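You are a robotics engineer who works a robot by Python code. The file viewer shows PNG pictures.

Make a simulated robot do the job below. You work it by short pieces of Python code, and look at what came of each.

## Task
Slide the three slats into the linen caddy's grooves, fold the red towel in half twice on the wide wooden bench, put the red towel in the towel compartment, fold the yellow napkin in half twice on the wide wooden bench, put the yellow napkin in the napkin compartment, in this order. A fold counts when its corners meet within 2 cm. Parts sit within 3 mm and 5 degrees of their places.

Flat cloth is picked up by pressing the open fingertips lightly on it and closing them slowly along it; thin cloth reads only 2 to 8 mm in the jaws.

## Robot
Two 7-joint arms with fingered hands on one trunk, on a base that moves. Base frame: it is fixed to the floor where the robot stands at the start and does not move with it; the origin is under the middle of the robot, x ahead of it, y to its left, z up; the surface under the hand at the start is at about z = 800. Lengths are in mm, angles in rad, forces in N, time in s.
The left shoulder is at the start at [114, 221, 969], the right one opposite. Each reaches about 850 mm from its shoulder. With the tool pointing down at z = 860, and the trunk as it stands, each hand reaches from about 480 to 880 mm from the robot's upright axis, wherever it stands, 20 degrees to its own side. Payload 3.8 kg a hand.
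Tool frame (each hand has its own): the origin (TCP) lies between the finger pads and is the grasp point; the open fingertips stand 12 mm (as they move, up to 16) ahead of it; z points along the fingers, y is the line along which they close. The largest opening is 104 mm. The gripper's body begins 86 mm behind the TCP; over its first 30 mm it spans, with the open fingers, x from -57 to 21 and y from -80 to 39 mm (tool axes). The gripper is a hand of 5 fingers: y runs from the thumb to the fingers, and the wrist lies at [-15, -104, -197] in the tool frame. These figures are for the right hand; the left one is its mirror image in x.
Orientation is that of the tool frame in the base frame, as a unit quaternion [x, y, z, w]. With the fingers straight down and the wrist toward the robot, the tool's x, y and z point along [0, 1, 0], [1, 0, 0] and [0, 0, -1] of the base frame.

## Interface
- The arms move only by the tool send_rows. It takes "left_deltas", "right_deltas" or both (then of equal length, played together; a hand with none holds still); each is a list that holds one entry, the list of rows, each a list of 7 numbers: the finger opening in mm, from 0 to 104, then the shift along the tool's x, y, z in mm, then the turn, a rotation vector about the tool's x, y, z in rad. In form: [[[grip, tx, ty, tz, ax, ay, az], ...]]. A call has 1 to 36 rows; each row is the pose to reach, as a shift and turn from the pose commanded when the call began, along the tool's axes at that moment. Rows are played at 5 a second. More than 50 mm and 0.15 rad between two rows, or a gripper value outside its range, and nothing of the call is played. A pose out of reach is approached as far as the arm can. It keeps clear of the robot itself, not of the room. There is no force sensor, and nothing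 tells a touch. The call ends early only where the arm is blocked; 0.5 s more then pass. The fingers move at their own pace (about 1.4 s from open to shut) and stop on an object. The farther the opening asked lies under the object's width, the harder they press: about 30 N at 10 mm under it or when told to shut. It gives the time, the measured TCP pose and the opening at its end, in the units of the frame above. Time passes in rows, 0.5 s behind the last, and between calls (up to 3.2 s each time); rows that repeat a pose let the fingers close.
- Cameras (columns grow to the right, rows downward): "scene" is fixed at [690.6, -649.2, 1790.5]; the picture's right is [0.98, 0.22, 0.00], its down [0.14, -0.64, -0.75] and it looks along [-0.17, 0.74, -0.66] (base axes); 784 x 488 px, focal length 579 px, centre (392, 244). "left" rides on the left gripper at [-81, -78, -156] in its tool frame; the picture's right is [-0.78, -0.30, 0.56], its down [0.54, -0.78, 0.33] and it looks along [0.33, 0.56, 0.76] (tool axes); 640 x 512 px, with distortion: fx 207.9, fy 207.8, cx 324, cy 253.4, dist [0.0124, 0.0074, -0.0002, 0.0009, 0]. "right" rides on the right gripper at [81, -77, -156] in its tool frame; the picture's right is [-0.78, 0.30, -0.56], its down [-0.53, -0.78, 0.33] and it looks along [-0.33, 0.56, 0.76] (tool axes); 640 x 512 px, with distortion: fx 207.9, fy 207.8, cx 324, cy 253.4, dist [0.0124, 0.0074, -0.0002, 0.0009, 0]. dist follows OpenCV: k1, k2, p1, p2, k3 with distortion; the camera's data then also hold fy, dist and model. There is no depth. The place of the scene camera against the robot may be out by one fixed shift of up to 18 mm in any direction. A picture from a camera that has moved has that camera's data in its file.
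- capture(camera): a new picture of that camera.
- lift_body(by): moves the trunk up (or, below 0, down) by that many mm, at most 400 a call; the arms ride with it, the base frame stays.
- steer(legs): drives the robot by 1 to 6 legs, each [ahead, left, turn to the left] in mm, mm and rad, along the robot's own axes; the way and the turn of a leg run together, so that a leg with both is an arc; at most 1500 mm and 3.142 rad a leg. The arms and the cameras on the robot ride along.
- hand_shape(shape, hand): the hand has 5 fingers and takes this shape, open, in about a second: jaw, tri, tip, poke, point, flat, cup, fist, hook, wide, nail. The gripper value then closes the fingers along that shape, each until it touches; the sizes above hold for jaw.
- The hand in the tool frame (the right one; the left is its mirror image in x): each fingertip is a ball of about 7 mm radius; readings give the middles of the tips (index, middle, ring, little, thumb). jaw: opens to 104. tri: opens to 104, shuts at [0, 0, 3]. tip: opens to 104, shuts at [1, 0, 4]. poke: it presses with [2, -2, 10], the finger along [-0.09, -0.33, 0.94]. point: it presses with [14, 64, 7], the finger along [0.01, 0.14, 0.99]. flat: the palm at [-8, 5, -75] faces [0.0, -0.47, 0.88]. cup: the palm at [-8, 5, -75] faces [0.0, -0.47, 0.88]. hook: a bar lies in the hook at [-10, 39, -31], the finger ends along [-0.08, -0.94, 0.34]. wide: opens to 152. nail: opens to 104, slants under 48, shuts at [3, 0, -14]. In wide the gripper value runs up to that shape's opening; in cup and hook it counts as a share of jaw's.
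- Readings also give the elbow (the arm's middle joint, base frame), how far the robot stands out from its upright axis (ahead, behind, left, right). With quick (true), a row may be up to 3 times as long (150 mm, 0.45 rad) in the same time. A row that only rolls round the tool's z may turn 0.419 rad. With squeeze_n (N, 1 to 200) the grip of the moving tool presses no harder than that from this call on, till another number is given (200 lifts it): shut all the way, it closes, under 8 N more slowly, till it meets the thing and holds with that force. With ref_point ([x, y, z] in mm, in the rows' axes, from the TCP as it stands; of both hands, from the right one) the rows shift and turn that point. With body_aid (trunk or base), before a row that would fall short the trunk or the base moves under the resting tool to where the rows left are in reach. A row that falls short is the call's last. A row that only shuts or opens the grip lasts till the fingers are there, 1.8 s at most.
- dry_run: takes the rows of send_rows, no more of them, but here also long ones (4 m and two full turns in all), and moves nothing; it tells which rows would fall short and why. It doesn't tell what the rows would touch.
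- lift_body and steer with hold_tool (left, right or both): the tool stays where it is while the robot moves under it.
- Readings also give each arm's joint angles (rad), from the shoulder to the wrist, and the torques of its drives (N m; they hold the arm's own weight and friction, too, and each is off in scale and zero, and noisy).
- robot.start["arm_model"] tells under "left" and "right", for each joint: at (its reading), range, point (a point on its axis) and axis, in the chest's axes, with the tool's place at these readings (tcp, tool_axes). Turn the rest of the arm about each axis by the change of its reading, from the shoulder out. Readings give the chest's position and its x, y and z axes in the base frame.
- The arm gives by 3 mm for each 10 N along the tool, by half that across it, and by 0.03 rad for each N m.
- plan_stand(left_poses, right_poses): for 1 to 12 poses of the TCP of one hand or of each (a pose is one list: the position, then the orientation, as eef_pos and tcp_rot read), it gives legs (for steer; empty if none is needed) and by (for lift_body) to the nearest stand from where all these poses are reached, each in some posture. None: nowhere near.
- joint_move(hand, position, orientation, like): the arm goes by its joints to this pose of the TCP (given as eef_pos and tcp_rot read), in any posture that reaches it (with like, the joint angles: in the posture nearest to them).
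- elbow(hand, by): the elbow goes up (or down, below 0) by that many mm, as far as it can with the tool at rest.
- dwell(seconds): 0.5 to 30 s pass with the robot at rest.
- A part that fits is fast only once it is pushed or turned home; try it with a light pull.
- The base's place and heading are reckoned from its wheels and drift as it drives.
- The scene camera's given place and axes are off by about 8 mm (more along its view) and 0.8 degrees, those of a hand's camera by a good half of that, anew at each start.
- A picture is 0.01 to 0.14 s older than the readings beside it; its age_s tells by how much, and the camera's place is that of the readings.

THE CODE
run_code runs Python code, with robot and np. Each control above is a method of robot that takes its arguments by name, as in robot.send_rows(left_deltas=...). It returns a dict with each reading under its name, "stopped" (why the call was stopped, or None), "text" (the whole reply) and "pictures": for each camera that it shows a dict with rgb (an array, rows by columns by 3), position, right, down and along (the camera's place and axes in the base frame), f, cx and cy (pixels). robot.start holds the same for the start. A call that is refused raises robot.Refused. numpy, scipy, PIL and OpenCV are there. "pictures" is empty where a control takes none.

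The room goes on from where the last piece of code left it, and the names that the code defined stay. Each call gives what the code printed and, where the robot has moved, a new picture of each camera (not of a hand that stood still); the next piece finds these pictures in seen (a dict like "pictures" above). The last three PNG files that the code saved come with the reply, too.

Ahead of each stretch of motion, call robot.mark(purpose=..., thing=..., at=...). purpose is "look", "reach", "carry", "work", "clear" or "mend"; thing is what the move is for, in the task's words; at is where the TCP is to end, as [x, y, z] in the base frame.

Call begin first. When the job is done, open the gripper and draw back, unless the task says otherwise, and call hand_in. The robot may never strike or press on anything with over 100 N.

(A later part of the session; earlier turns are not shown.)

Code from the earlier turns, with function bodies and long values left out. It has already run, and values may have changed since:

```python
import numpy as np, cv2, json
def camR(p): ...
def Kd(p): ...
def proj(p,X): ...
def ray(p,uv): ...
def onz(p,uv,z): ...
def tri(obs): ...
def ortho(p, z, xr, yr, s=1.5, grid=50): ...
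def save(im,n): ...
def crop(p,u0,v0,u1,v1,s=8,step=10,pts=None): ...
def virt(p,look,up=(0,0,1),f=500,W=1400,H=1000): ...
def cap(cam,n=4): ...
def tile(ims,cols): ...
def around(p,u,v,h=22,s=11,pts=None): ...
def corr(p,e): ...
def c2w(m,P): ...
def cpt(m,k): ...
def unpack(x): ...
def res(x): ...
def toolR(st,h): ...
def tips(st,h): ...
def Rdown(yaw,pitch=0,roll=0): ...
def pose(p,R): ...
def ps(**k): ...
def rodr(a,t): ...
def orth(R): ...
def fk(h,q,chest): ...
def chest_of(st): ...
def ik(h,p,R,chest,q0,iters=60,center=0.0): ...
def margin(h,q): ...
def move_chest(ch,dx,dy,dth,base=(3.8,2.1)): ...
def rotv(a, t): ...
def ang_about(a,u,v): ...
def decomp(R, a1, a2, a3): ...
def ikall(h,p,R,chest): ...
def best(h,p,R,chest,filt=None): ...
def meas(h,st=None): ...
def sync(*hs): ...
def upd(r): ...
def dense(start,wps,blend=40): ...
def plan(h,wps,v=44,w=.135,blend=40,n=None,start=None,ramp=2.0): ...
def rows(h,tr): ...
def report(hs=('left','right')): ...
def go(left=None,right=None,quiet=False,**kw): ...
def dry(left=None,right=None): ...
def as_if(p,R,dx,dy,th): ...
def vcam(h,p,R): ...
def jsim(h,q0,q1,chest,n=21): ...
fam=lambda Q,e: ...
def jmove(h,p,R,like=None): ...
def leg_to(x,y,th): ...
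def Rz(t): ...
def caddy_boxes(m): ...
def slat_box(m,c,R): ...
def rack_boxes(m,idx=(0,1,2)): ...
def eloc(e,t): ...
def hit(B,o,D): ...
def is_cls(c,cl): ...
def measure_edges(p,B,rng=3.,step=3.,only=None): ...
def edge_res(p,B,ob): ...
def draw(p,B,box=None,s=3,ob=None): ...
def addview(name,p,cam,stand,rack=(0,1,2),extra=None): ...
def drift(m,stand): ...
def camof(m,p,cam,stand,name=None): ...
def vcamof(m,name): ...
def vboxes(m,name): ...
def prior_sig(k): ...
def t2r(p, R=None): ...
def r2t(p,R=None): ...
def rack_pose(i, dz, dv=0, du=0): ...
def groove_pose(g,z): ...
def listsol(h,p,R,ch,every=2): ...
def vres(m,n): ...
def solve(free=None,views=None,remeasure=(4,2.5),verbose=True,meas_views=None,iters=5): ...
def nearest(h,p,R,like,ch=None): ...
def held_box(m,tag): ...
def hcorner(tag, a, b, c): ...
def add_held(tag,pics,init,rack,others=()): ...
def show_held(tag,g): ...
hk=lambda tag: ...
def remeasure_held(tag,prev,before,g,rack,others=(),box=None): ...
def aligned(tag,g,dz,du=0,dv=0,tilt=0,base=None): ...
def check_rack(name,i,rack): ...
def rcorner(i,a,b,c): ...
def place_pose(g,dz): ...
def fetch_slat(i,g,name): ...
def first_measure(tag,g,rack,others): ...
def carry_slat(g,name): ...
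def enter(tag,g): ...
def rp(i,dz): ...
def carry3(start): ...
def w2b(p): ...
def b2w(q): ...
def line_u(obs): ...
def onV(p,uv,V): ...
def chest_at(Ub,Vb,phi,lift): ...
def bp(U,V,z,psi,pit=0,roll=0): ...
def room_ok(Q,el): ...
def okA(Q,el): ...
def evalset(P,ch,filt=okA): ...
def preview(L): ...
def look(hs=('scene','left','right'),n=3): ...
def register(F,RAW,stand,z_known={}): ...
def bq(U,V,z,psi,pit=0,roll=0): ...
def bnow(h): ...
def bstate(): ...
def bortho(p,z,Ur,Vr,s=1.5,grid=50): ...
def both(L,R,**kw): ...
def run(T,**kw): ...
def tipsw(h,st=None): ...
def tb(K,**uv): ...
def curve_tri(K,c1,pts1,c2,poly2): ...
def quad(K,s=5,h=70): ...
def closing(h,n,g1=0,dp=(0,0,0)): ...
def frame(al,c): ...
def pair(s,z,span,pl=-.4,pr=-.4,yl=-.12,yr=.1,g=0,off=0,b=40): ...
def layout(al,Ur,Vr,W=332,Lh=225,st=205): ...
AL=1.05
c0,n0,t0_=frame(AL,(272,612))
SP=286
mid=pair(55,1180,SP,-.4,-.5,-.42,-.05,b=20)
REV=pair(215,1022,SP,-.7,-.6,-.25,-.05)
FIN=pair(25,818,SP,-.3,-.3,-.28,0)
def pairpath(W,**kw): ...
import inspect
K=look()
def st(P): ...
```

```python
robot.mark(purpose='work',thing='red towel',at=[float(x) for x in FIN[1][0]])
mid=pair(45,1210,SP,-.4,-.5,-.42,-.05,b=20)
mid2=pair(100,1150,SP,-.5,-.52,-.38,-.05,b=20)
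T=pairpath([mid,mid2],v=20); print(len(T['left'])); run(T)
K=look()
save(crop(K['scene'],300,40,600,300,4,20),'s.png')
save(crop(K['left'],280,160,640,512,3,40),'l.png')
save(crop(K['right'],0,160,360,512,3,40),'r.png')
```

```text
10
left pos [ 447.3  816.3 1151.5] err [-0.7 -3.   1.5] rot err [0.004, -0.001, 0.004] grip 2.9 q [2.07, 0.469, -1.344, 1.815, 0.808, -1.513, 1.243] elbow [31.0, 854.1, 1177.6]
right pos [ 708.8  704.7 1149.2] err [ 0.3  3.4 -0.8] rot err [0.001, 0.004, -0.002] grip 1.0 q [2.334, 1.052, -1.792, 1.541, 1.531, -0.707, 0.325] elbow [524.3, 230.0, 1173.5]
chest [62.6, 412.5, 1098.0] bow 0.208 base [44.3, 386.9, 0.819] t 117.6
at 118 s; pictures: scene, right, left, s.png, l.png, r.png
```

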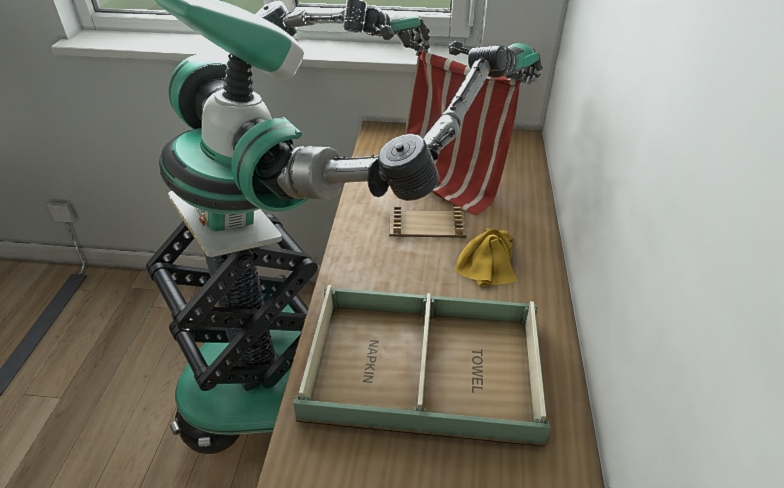

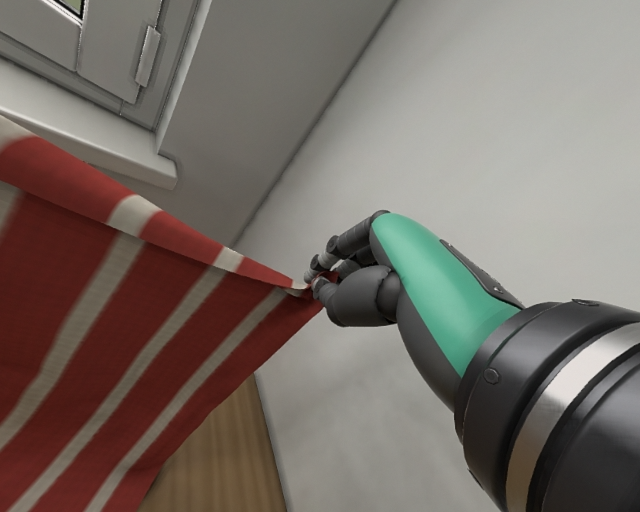

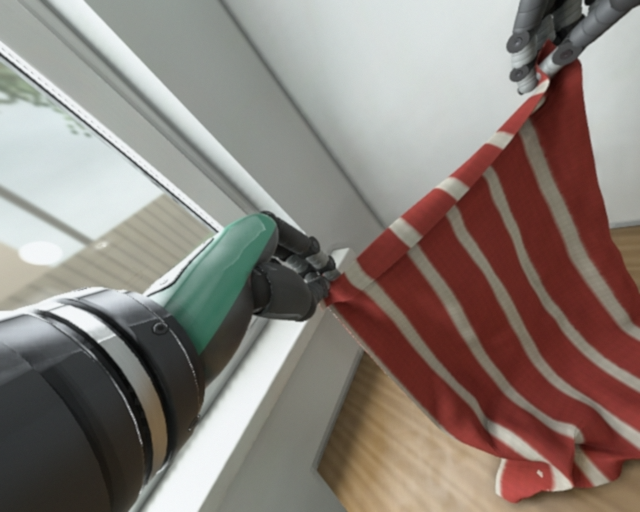

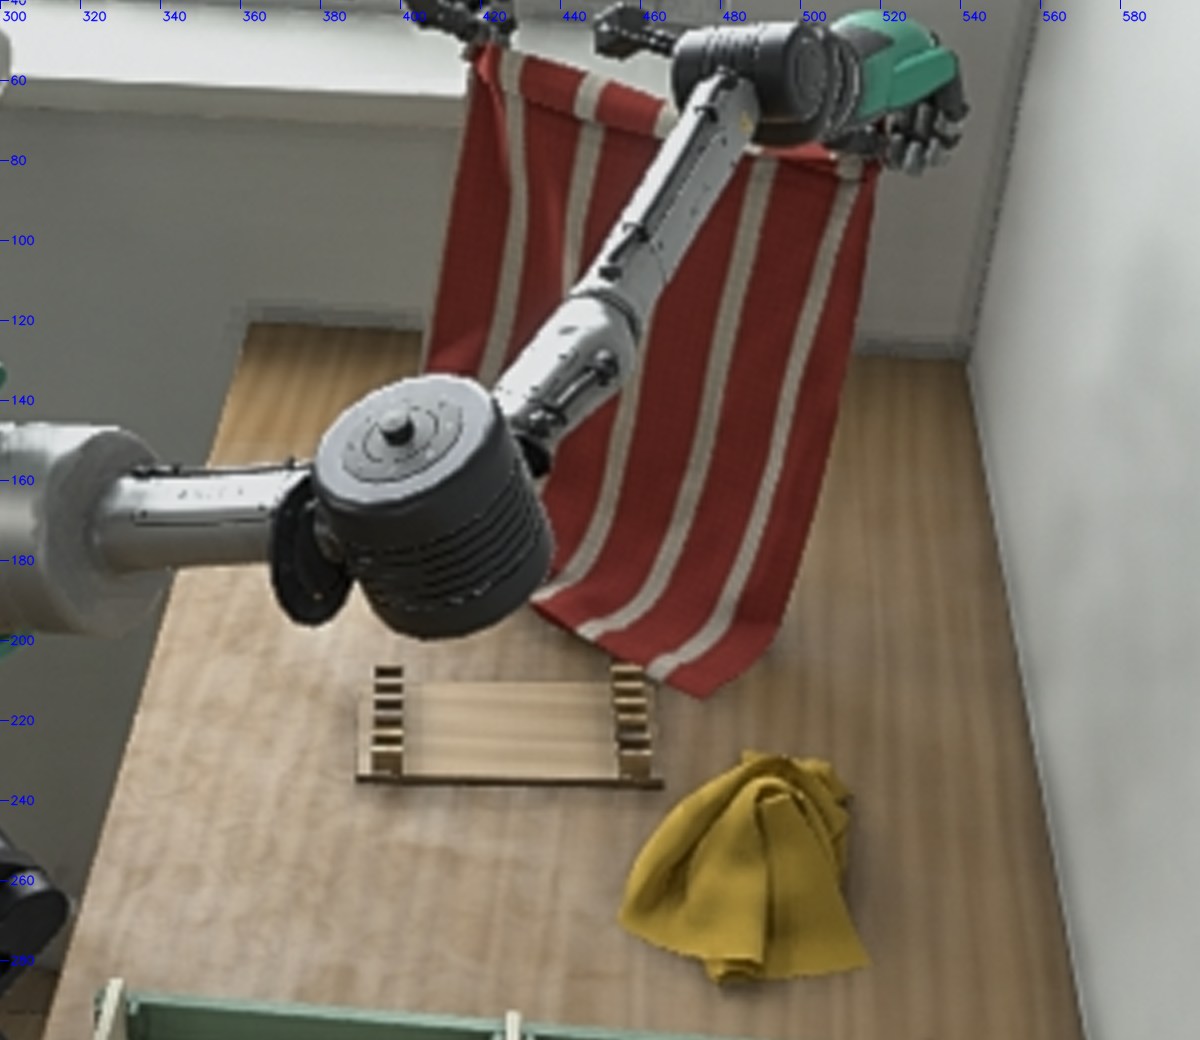

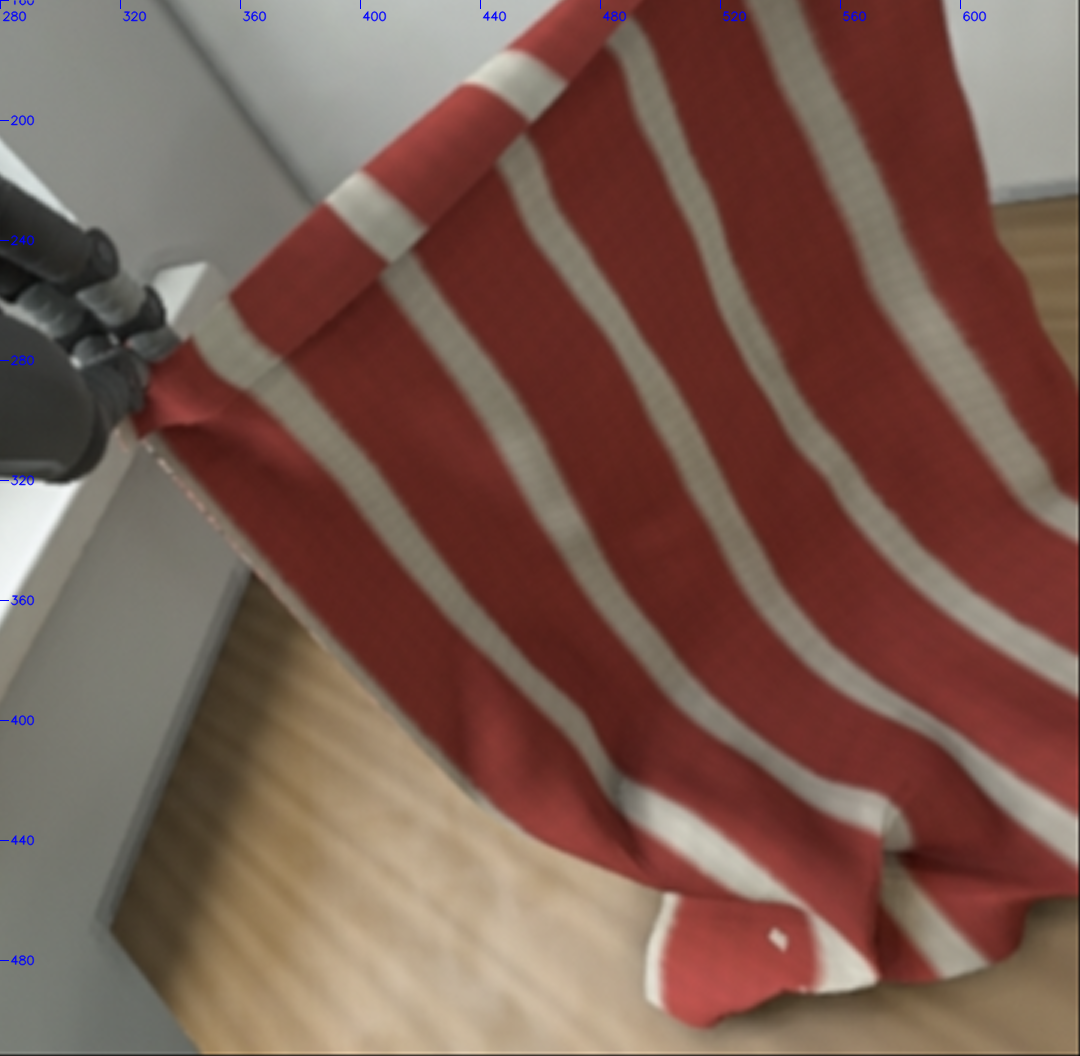

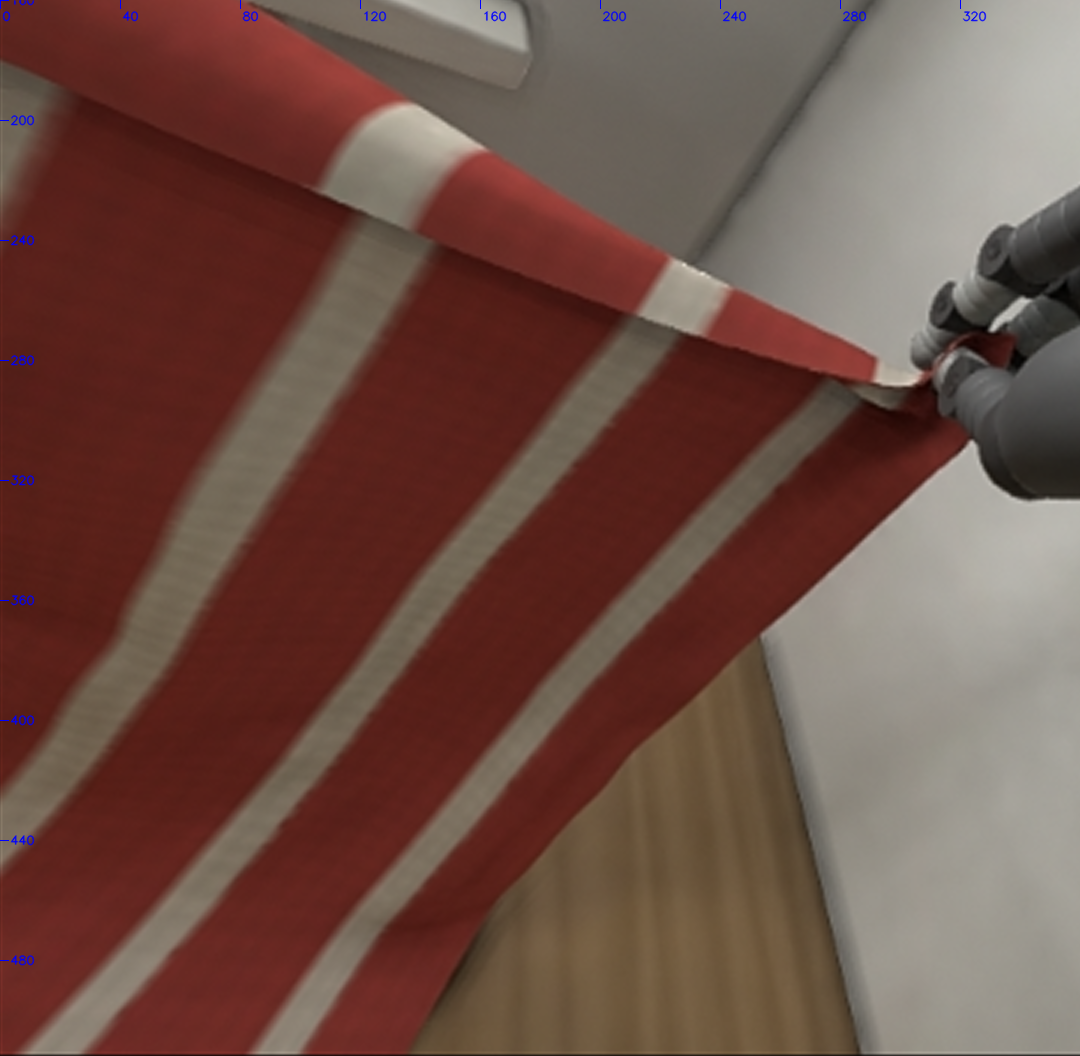

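```python
for uv in [(500,457),(497,492),(515,502),(545,490),(572,486),(600,486),(620,477),(625,460),(640,457),(460,442),(440,425),(487,422),(577,427),(545,462)]:
    print(uv,[st(w2b(onz(K['left'],uv,z))).tolist() for z in (802,815,830)])
for uv in [(475.5,214.5),(463,208),(445,199),(433,191)]:
    print(uv,st(w2b(onz(K['scene'],uv,802))))
save(crop(K['left'],420,380,640,512,6,20),'l.png')
save(bortho(K['left'],805,(50,450),(500,900),2.5,50),'o.png')
```

```text
(500, 457) [[52.9, 140.3, 802.0], [49.3, 139.8, 815.0], [45.2, 139.2, 830.0]]
(497, 492) [[36.1, 172.6, 802.0], [33.0, 171.1, 815.0], [29.5, 169.4, 830.0]]
(515, 502) [[23.3, 162.8, 802.0], [20.6, 161.6, 815.0], [17.5, 160.3, 830.0]]
(545, 490) [[16.0, 126.7, 802.0], [13.5, 126.6, 815.0], [10.6, 126.4, 830.0]]
(572, 486) [[7.5, 101.7, 802.0], [5.2, 102.3, 815.0], [2.6, 102.9, 830.0]]
(600, 486) [[-1.9, 81.0, 802.0], [-3.8, 82.2, 815.0], [-6.1, 83.5, 830.0]]
(620, 477) [[-4.9, 60.0, 802.0], [-6.8, 61.8, 815.0], [-9.0, 63.8, 830.0]]
(625, 460) [[-0.6, 42.2, 802.0], [-2.6, 44.5, 815.0], [-5.0, 47.2, 830.0]]
(640, 457) [[-4.1, 30.2, 802.0], [-6.0, 32.8, 815.0], [-8.2, 35.9, 830.0]]
(460, 442) [[87.6, 170.5, 802.0], [83.0, 169.1, 815.0], [77.8, 167.4, 830.0]]
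(440, 425) [[116.8, 179.2, 802.0], [111.4, 177.5, 815.0], [105.2, 175.6, 830.0]]
(487, 422) [[83.1, 120.1, 802.0], [78.7, 120.1, 815.0], [73.6, 120.2, 830.0]]
(577, 427) [[30.7, 44.6, 802.0], [27.7, 46.8, 815.0], [24.4, 49.4, 830.0]]
(545, 462) [[28.1, 103.2, 802.0], [25.3, 103.7, 815.0], [22.0, 104.4, 830.0]]
(475.5, 214.5) [ -22.3 -132.5  802. ]
(463, 208) [-17.5 -90.3 802. ]
(445, 199) [-11.8 -28.4 802. ]
(433, 191) [  0.3  19.5 802. ]
at 118 s; pictures: l.png, o.png
```

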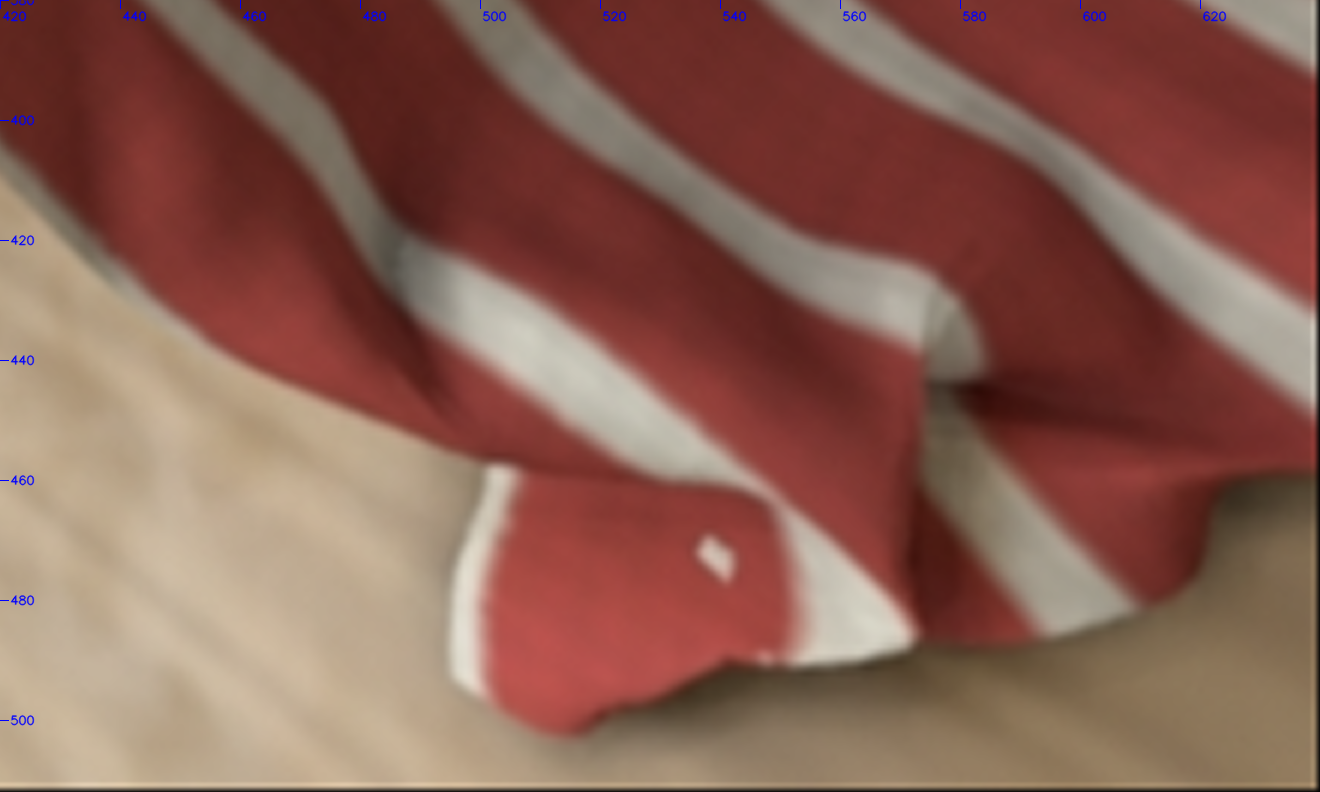

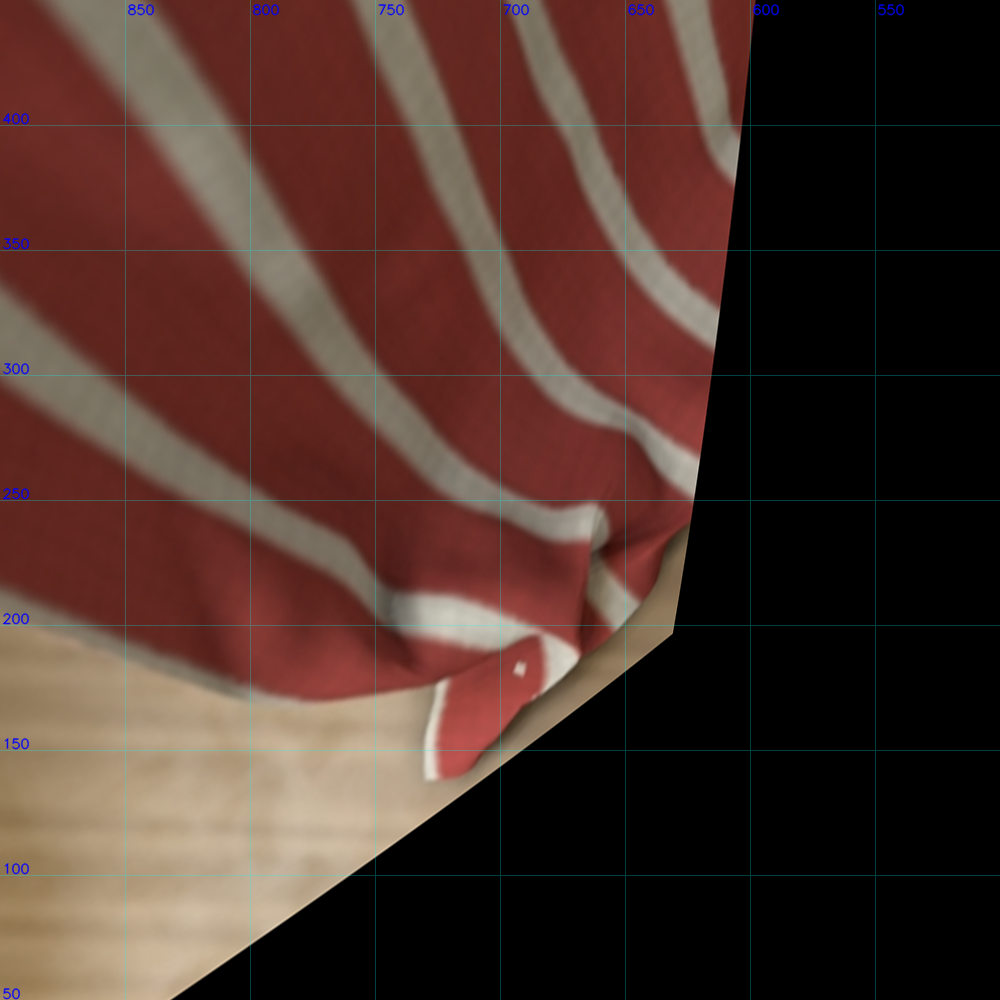

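```python
W=pair(132,1203,SP,-.45,-.52,-.38,-.05,b=20)
robot.mark(purpose='mend',thing='red towel',at=[float(x) for x in W[0][0]])
T=pairpath([W],v=16); print(len(T['left'])); run(T)
K=look()
save(crop(K['scene'],300,40,600,300,4,20),'s.png')
save(crop(K['left'],420,320,640,512,5,20),'l.png')
save(bortho(K['left'],805,(50,450),(500,900),2.5,50),'o.png')
```

```text
6
left pos [ 459.   847.6 1204.2] err [-2.2 -0.8  1.2] rot err [0.001, -0.005, 0.005] grip 2.9 q [2.133, 0.408, -1.292, 1.574, 0.918, -1.478, 1.068] elbow [41.6, 840.2, 1198.2]
right pos [ 721.   731.3 1202.9] err [-0.7  0.8 -0.1] rot err [0.002, 0.005, 0.0] grip 1.0 q [2.328, 0.881, -1.717, 1.29, 1.641, -0.784, 0.202] elbow [523.5, 276.0, 1199.0]
chest [62.7, 412.6, 1099.4] bow 0.206 base [44.3, 386.9, 0.819] t 119.6
at 120 s; pictures: scene, right, left, s.png, l.png, o.png
```

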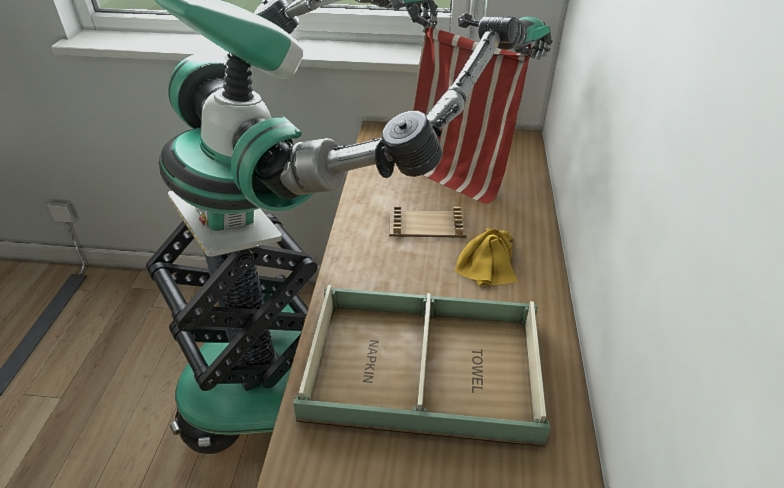

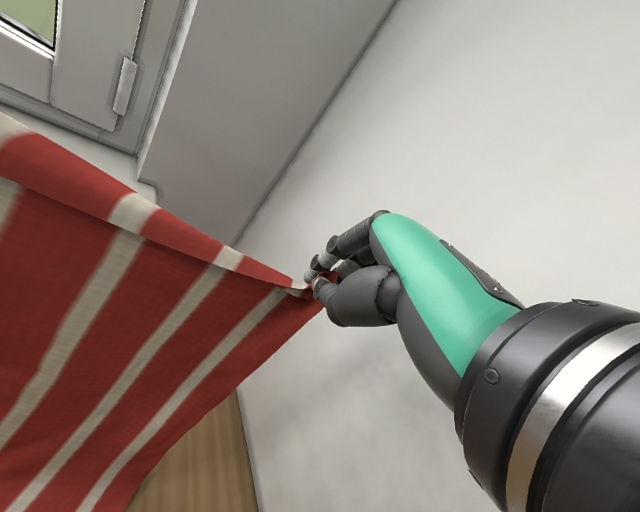

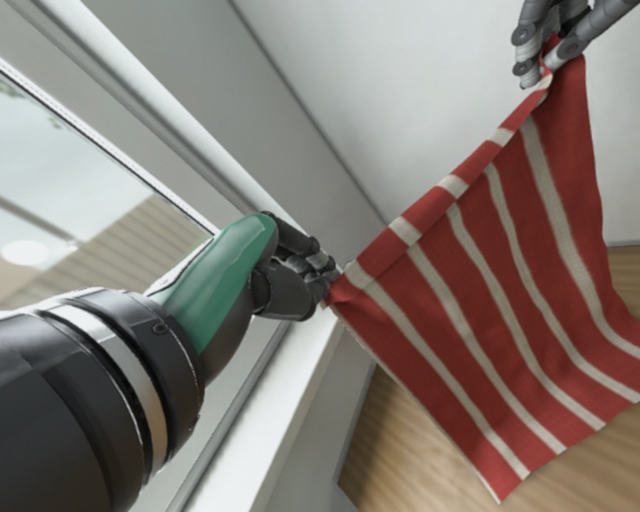

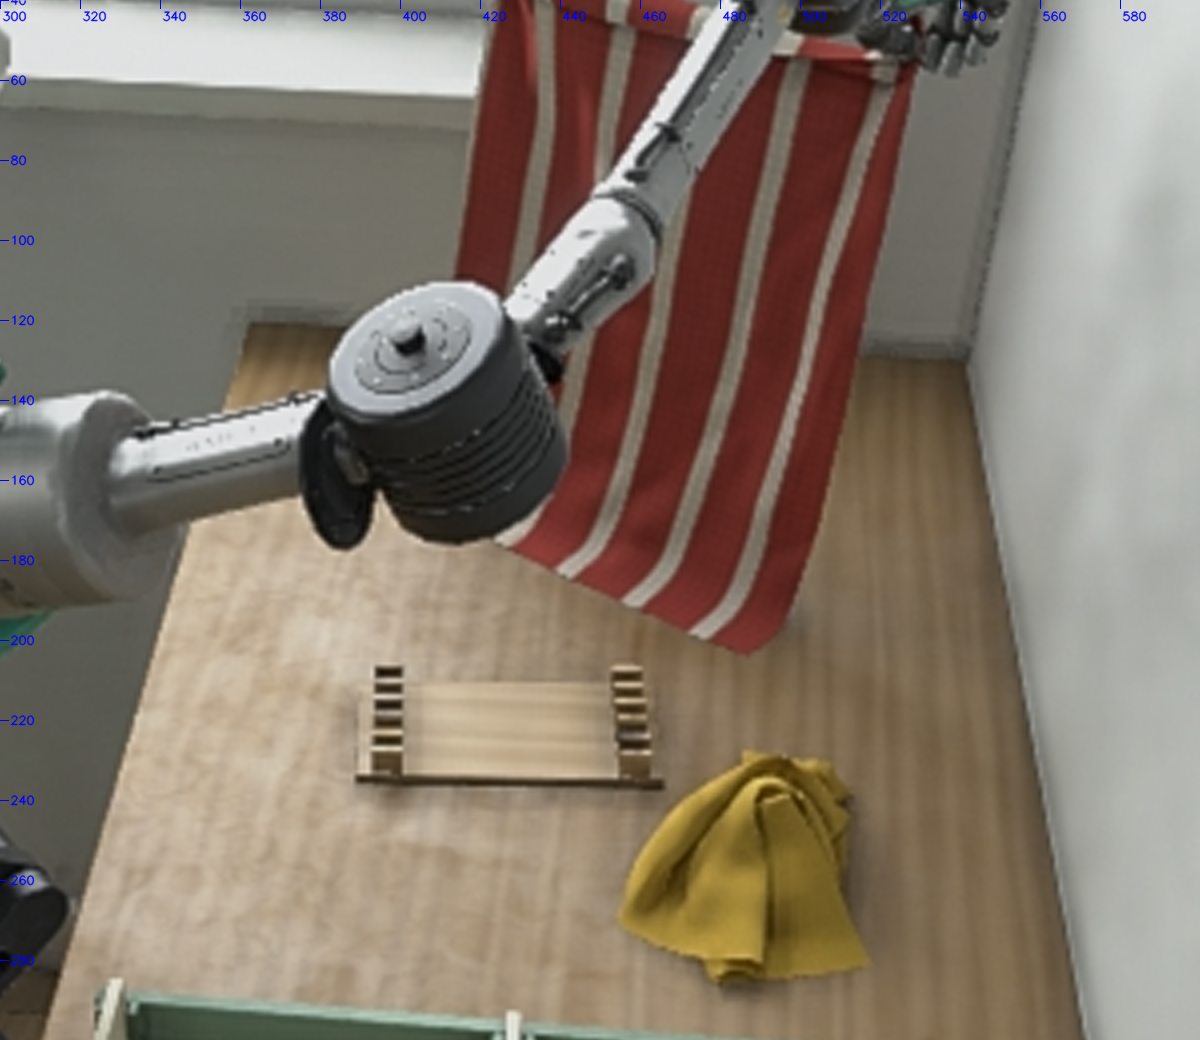

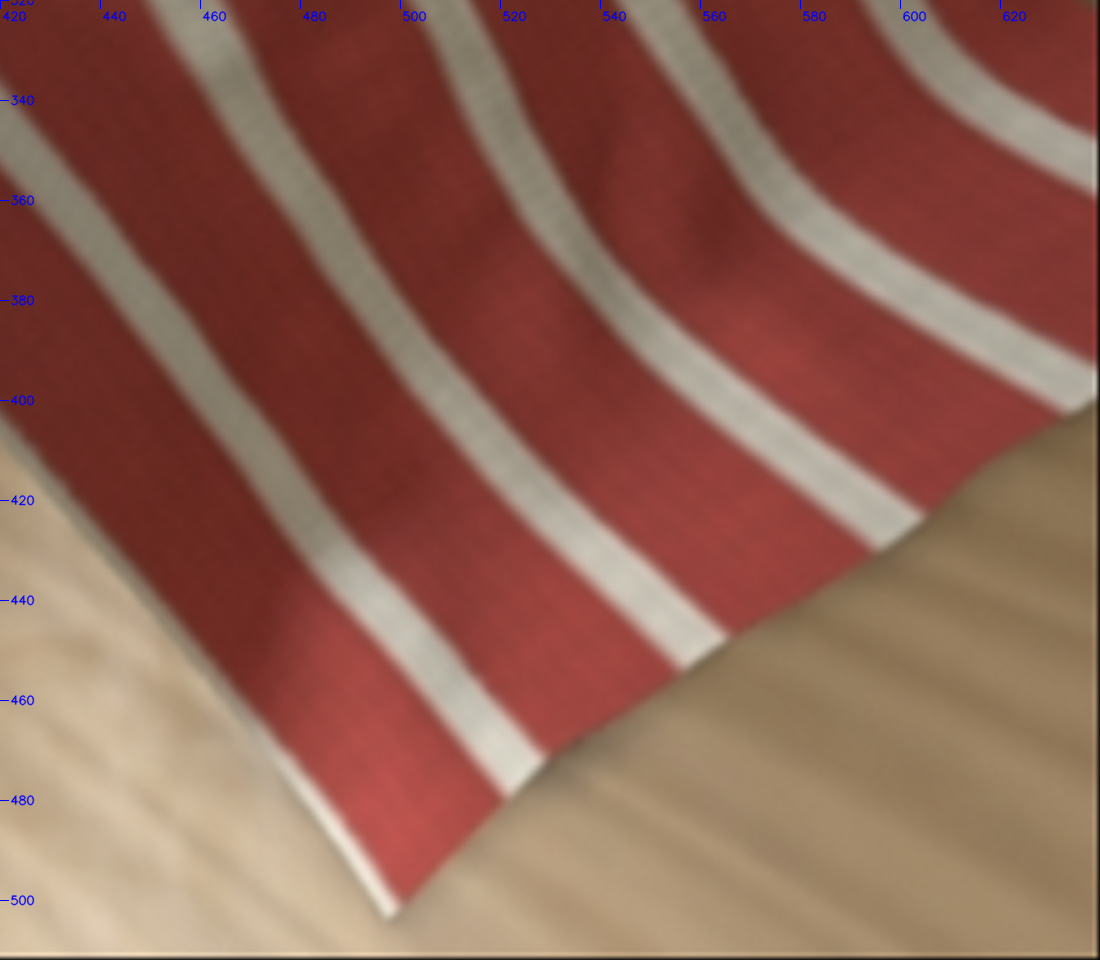

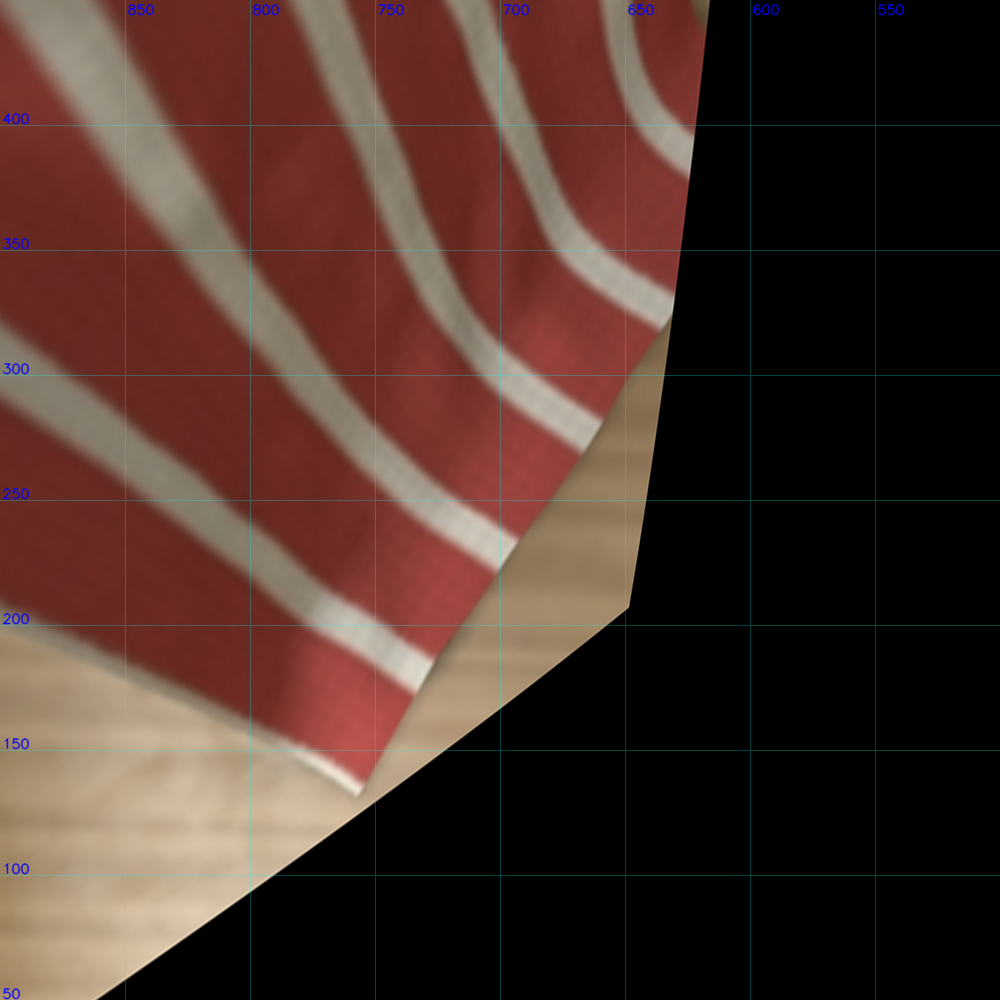

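```python
A_=w2b(onz(K['left'],(497.5,504.5),803));B_=w2b(onz(K['scene'],(487.8,203.6),803));print(A_,B_,np.linalg.norm(A_-B_))
for uv in [(525,476),(561,450.5),(600,427),(637,401)]: print(w2b(onz(K['left'],uv,802)).round(1))
for uv in [(426,176.3),(441,183.7),(458,191.3),(475,199)]: print(w2b(onz(K['scene'],uv,802)).round(1))
d=(A_-B_)[:2];print('AL',np.arctan2(-d[0],d[1]))
save(tile([crop(K['left'],160,240,400,512,3,20),crop(K['right'],0,100,240,372,3,20)],2),'l.png')
save(crop(K['scene'],280,40,460,140,6,10),'s.png')
print(w2b(tipsw('left')).round(0))
```

```text
[131.02 757.42 803.  ] [409.61 578.27 803.  ] 331.2186359934297
[178.8 730.9 802. ]
[228.4 697.3 802. ]
[275.5 663.4 802. ]
[322.7 633.  802. ]
[230.7 693.1 802. ]
[276.3 660.4 802. ]
[326.2 628.4 802. ]
[374.4 597.1 802. ]
AL 0.9993318851988975
[[ 223.  795. 1203.]
 [ 214.  815. 1206.]
 [ 196.  821. 1206.]
 [ 184.  831. 1218.]
 [ 212.  803. 1210.]]
at 120 s; pictures: l.png, s.png
```

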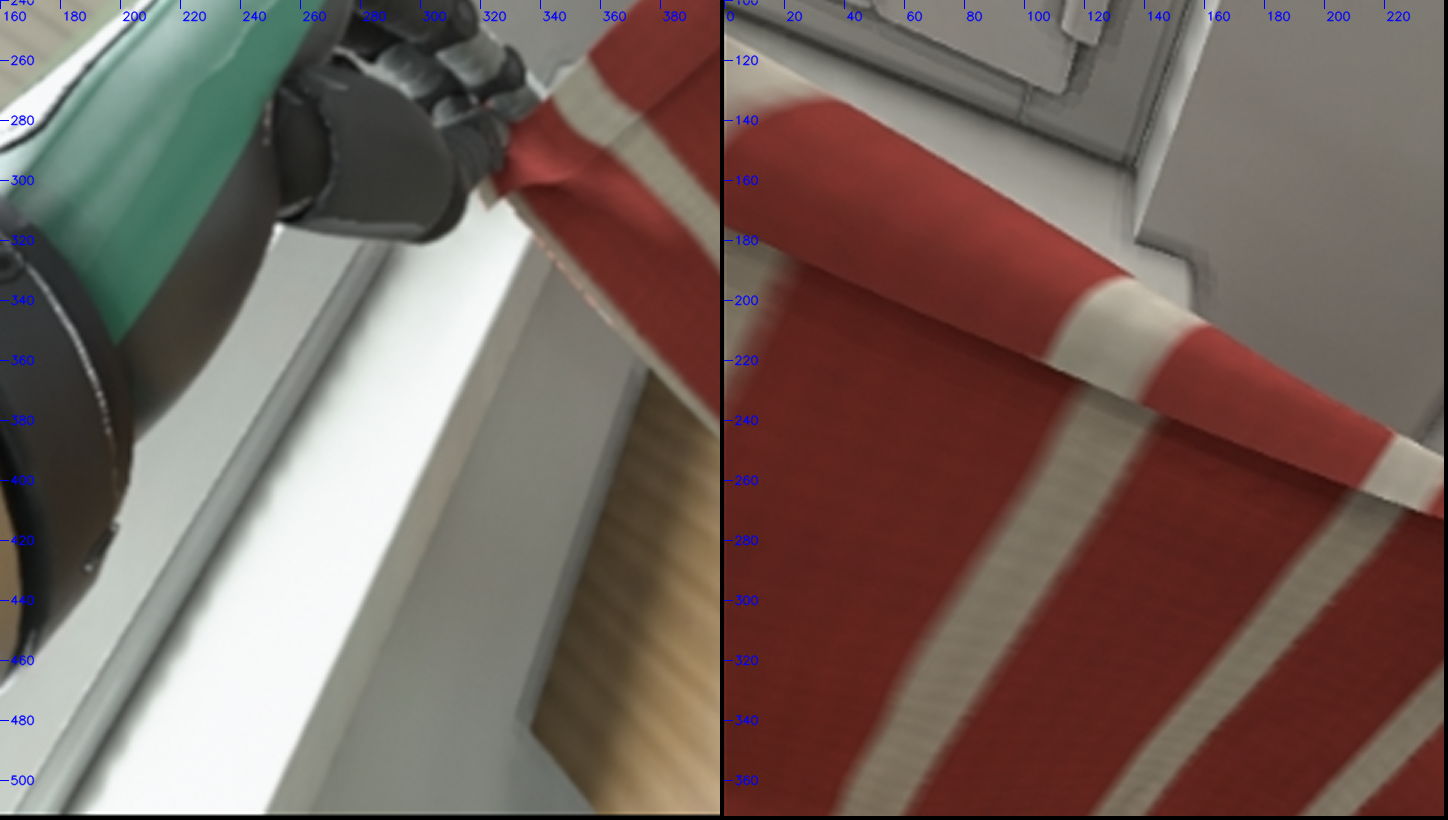

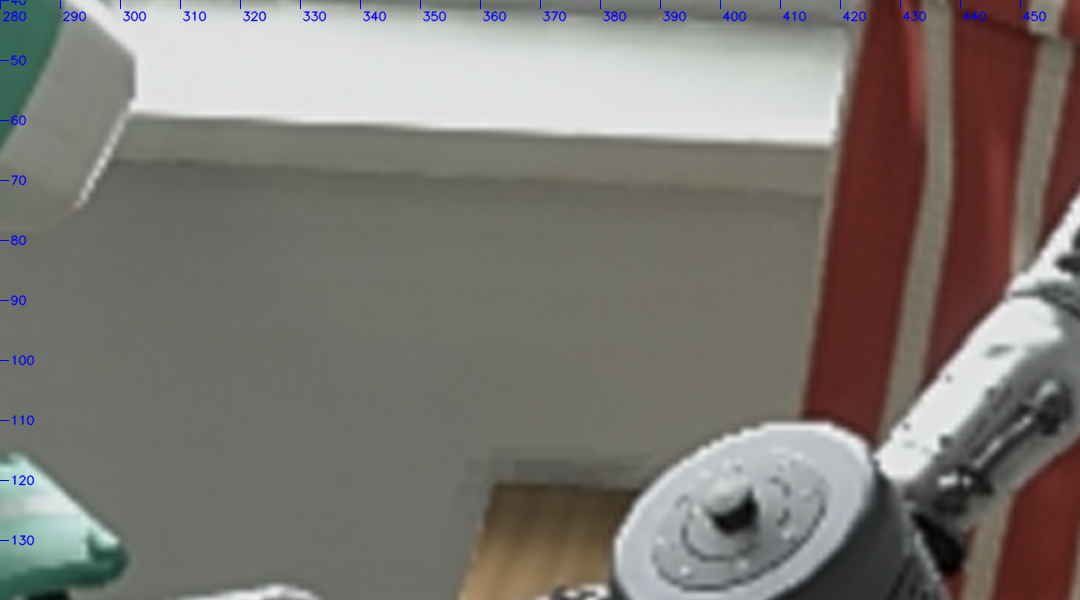

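```python
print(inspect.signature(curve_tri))
for z in (1020,1033,1045):
    print('top',z,[w2b(onz(K['scene'],u,z)).round(0).tolist() for u in [(310,59.3),(410,64)]],[w2b(onz(K['left'],u,z)).round(0).tolist() for u in [(337,317),(248,510)]],w2b(onz(K['right'],(155,186),z)).round(0))
for z in (995,1005,1015):
    print('bot',z,[w2b(onz(K['scene'],u,z)).round(0).tolist() for u in [(310,67.3),(410,72.3)]],[w2b(onz(K['left'],u,z)).round(0).tolist() for u in [(346,325),(265,510)]])
AL=1.0;c0,n0,t0_=frame(AL,((A_+B_)/2)[:2]);print(c0)
for h in ('left','right'):print(h,st(w2b(r2t(meas(h)[0]))))
```

```text
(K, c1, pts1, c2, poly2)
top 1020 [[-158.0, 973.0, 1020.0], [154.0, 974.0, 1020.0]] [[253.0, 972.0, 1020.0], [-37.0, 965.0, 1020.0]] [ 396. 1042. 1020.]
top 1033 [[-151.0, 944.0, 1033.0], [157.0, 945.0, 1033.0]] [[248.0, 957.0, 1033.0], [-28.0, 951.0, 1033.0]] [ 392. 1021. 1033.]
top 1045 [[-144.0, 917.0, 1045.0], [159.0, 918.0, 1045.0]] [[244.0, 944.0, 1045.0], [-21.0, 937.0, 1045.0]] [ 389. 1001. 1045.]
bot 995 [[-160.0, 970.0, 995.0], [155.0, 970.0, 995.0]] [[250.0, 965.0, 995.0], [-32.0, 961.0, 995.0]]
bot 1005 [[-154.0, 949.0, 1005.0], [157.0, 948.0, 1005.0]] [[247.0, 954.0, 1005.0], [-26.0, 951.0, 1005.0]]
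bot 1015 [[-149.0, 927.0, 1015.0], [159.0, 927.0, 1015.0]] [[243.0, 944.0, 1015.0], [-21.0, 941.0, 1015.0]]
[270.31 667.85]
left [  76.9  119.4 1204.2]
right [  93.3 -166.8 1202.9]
at 120 s; pictures: none, as the robot has not moved
```

```python
def pair2(sl,sr,z,off,pl,pr,yl,yr,span=None,g=0,b=40,zr=None):
    span=span or SP;dt=np.sqrt(span**2-(sl-sr)**2)/2
    return (*bq(*(c0+n0*sl+t0_*(off+dt)),z,AL+yl,pl),g,b),(*bq(*(c0+n0*sr+t0_*(off-dt)),zr or z,AL+yr,pr),g,b)
W1=pair2(172,184,1112,-17,-.62,-.58,-.27,0,b=50)
REV=pair2(196,206,1000,-12,-.75,-.62,-.2,0)
print([w2b(r2t(w[0])).round(0) for w in REV])
robot.mark(purpose='work',thing='red towel',at=[float(x) for x in REV[0][0]])
T=pairpath([W1,REV],v=22); print(len(T['left'])); run(T)
K=look()
save(crop(K['scene'],360,60,600,260,5,20),'s.png')
print(w2b(tipsw('left')).round(0))
```

```text
[array([ 266.,  904., 1000.]), array([ 512.,  757., 1000.])]
14
left pos [ 504.   958.2 1002.4] err [ 0.8 -0.6  2.4] rot err [0.003, -0.0, 0.005] grip 2.8 q [1.768, 0.476, -1.597, 1.576, 0.166, -1.183, 1.532] elbow [39.9, 865.6, 1088.4]
right pos [ 763.1  838.5 1000.8] err [1.1 1.6 0.8] rot err [-0.0, 0.001, -0.006] grip 1.0 q [1.948, 0.649, -1.861, 1.045, 1.391, -0.23, 0.41] elbow [532.8, 364.9, 1123.5]
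chest [63.0, 412.5, 1099.3] bow 0.209 base [44.3, 386.9, 0.819] t 123.4
[[ 279.  903. 1004.]
 [ 267.  920. 1007.]
 [ 248.  925. 1005.]
 [ 233.  930. 1015.]
 [ 266.  907. 1009.]]
at 124 s; pictures: scene, right, left, s.png
```

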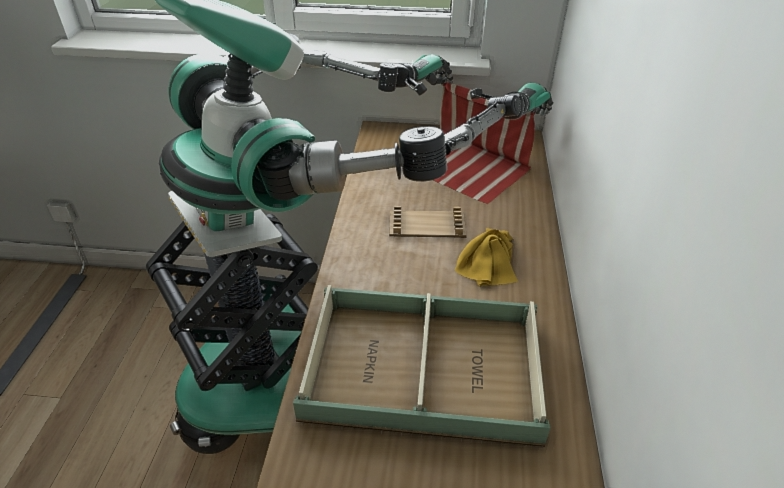

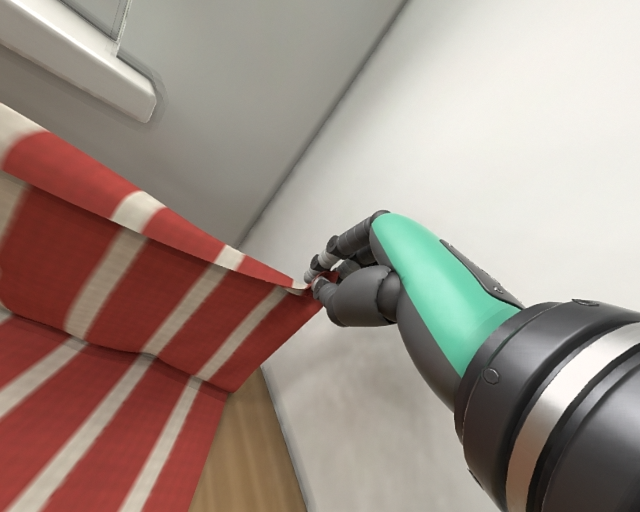

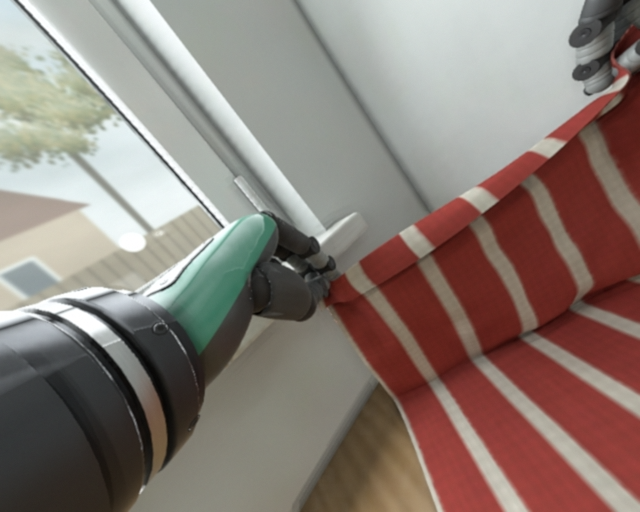

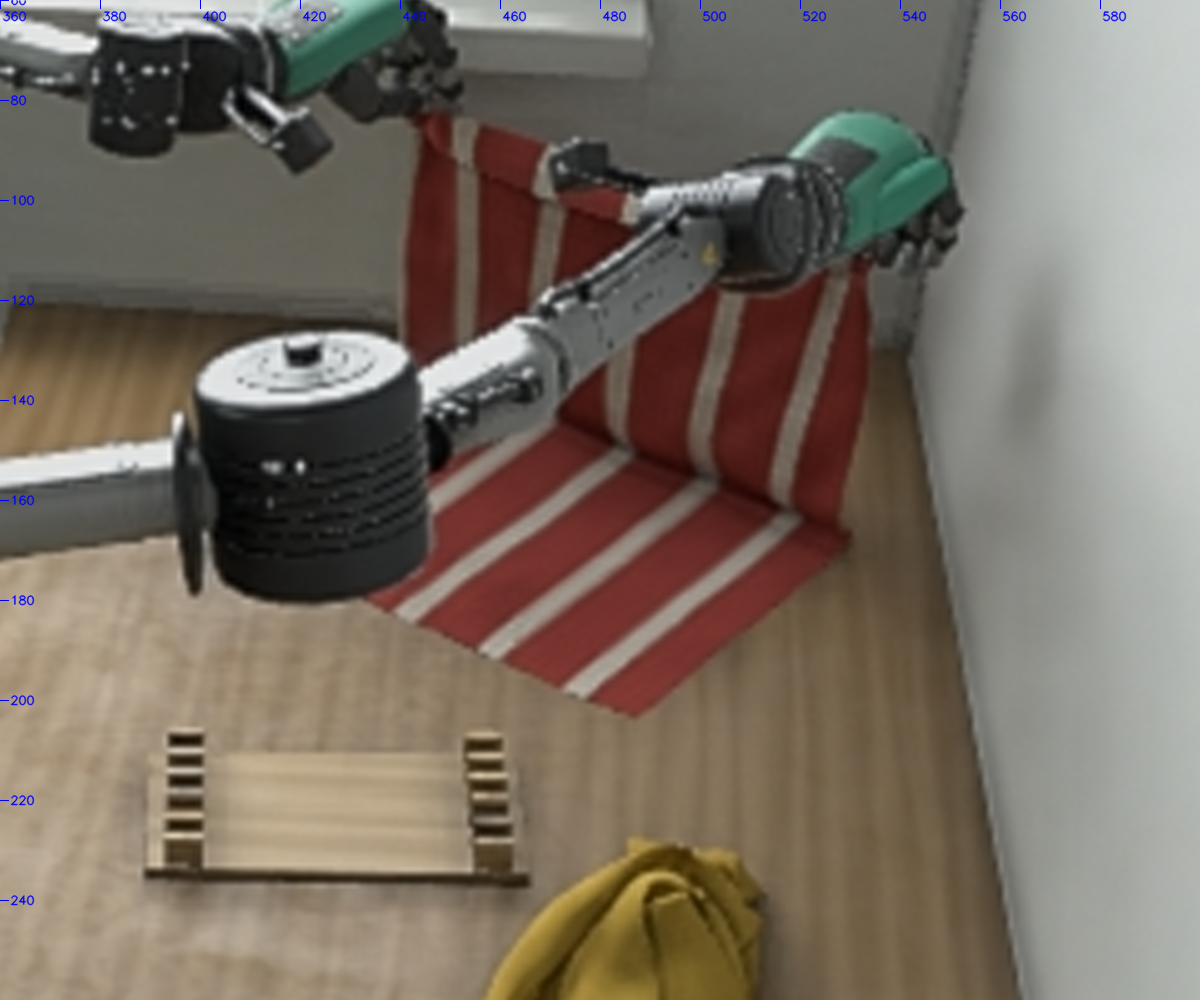

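```python
def sortho(p,z,sr,tr,s=2.5,grid=50):
    """ortho view in the fold frame: up = s, left = t"""
    ss=sr[1]-np.arange(int((sr[1]-sr[0])*s))/s;tt=tr[1]-np.arange(int((tr[1]-tr[0])*s))/s
    Tt,Ss=np.meshgrid(tt,ss);Pb=np.dstack([c0[0]+Ss*n0[0]+Tt*t0_[0],c0[1]+Ss*n0[1]+Tt*t0_[1],np.full(Ss.shape,float(z))]).reshape(-1,3)
    uv=np.nan_to_num(proj(p,b2w(Pb)),nan=-1e4).reshape(*Ss.shape,2).astype(np.float32)
    o=cv2.remap(np.ascontiguousarray(p['rgb']),uv[...,0],uv[...,1],cv2.INTER_CUBIC);g=o.copy()
    for a in range(int(np.ceil(sr[0]/grid))*grid,int(sr[1])+1,grid):
        r=int((sr[1]-a)*s);cv2.line(g,(0,r),(o.shape[1],r),(0,255,255),1);cv2.putText(o,str(a),(2,r-3),0,.45,(0,0,255),1,cv2.LINE_AA);cv2.putText(g,str(a),(2,r-3),0,.45,(0,0,255),1,cv2.LINE_AA)
    for a in range(int(np.ceil(tr[0]/grid))*grid,int(tr[1])+1,grid):
        c=int((tr[1]-a)*s);cv2.line(g,(c,0),(c,o.shape[0]),(0,255,255),1);cv2.putText(o,str(a),(c+2,14),0,.45,(0,0,255),1,cv2.LINE_AA);cv2.putText(g,str(a),(c+2,14),0,.45,(0,0,255),1,cv2.LINE_AA)
    return cv2.addWeighted(o,.7,g,.3,0)
save(tile([sortho(K[c],802,(-40,320),(-220,220),2) for c in ('left','right')],2),'o.png')
save(sortho(K['scene'],802,(-40,320),(-220,220),2),'s.png')
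```

```text
at 124 s; pictures: o.png, s.png
```

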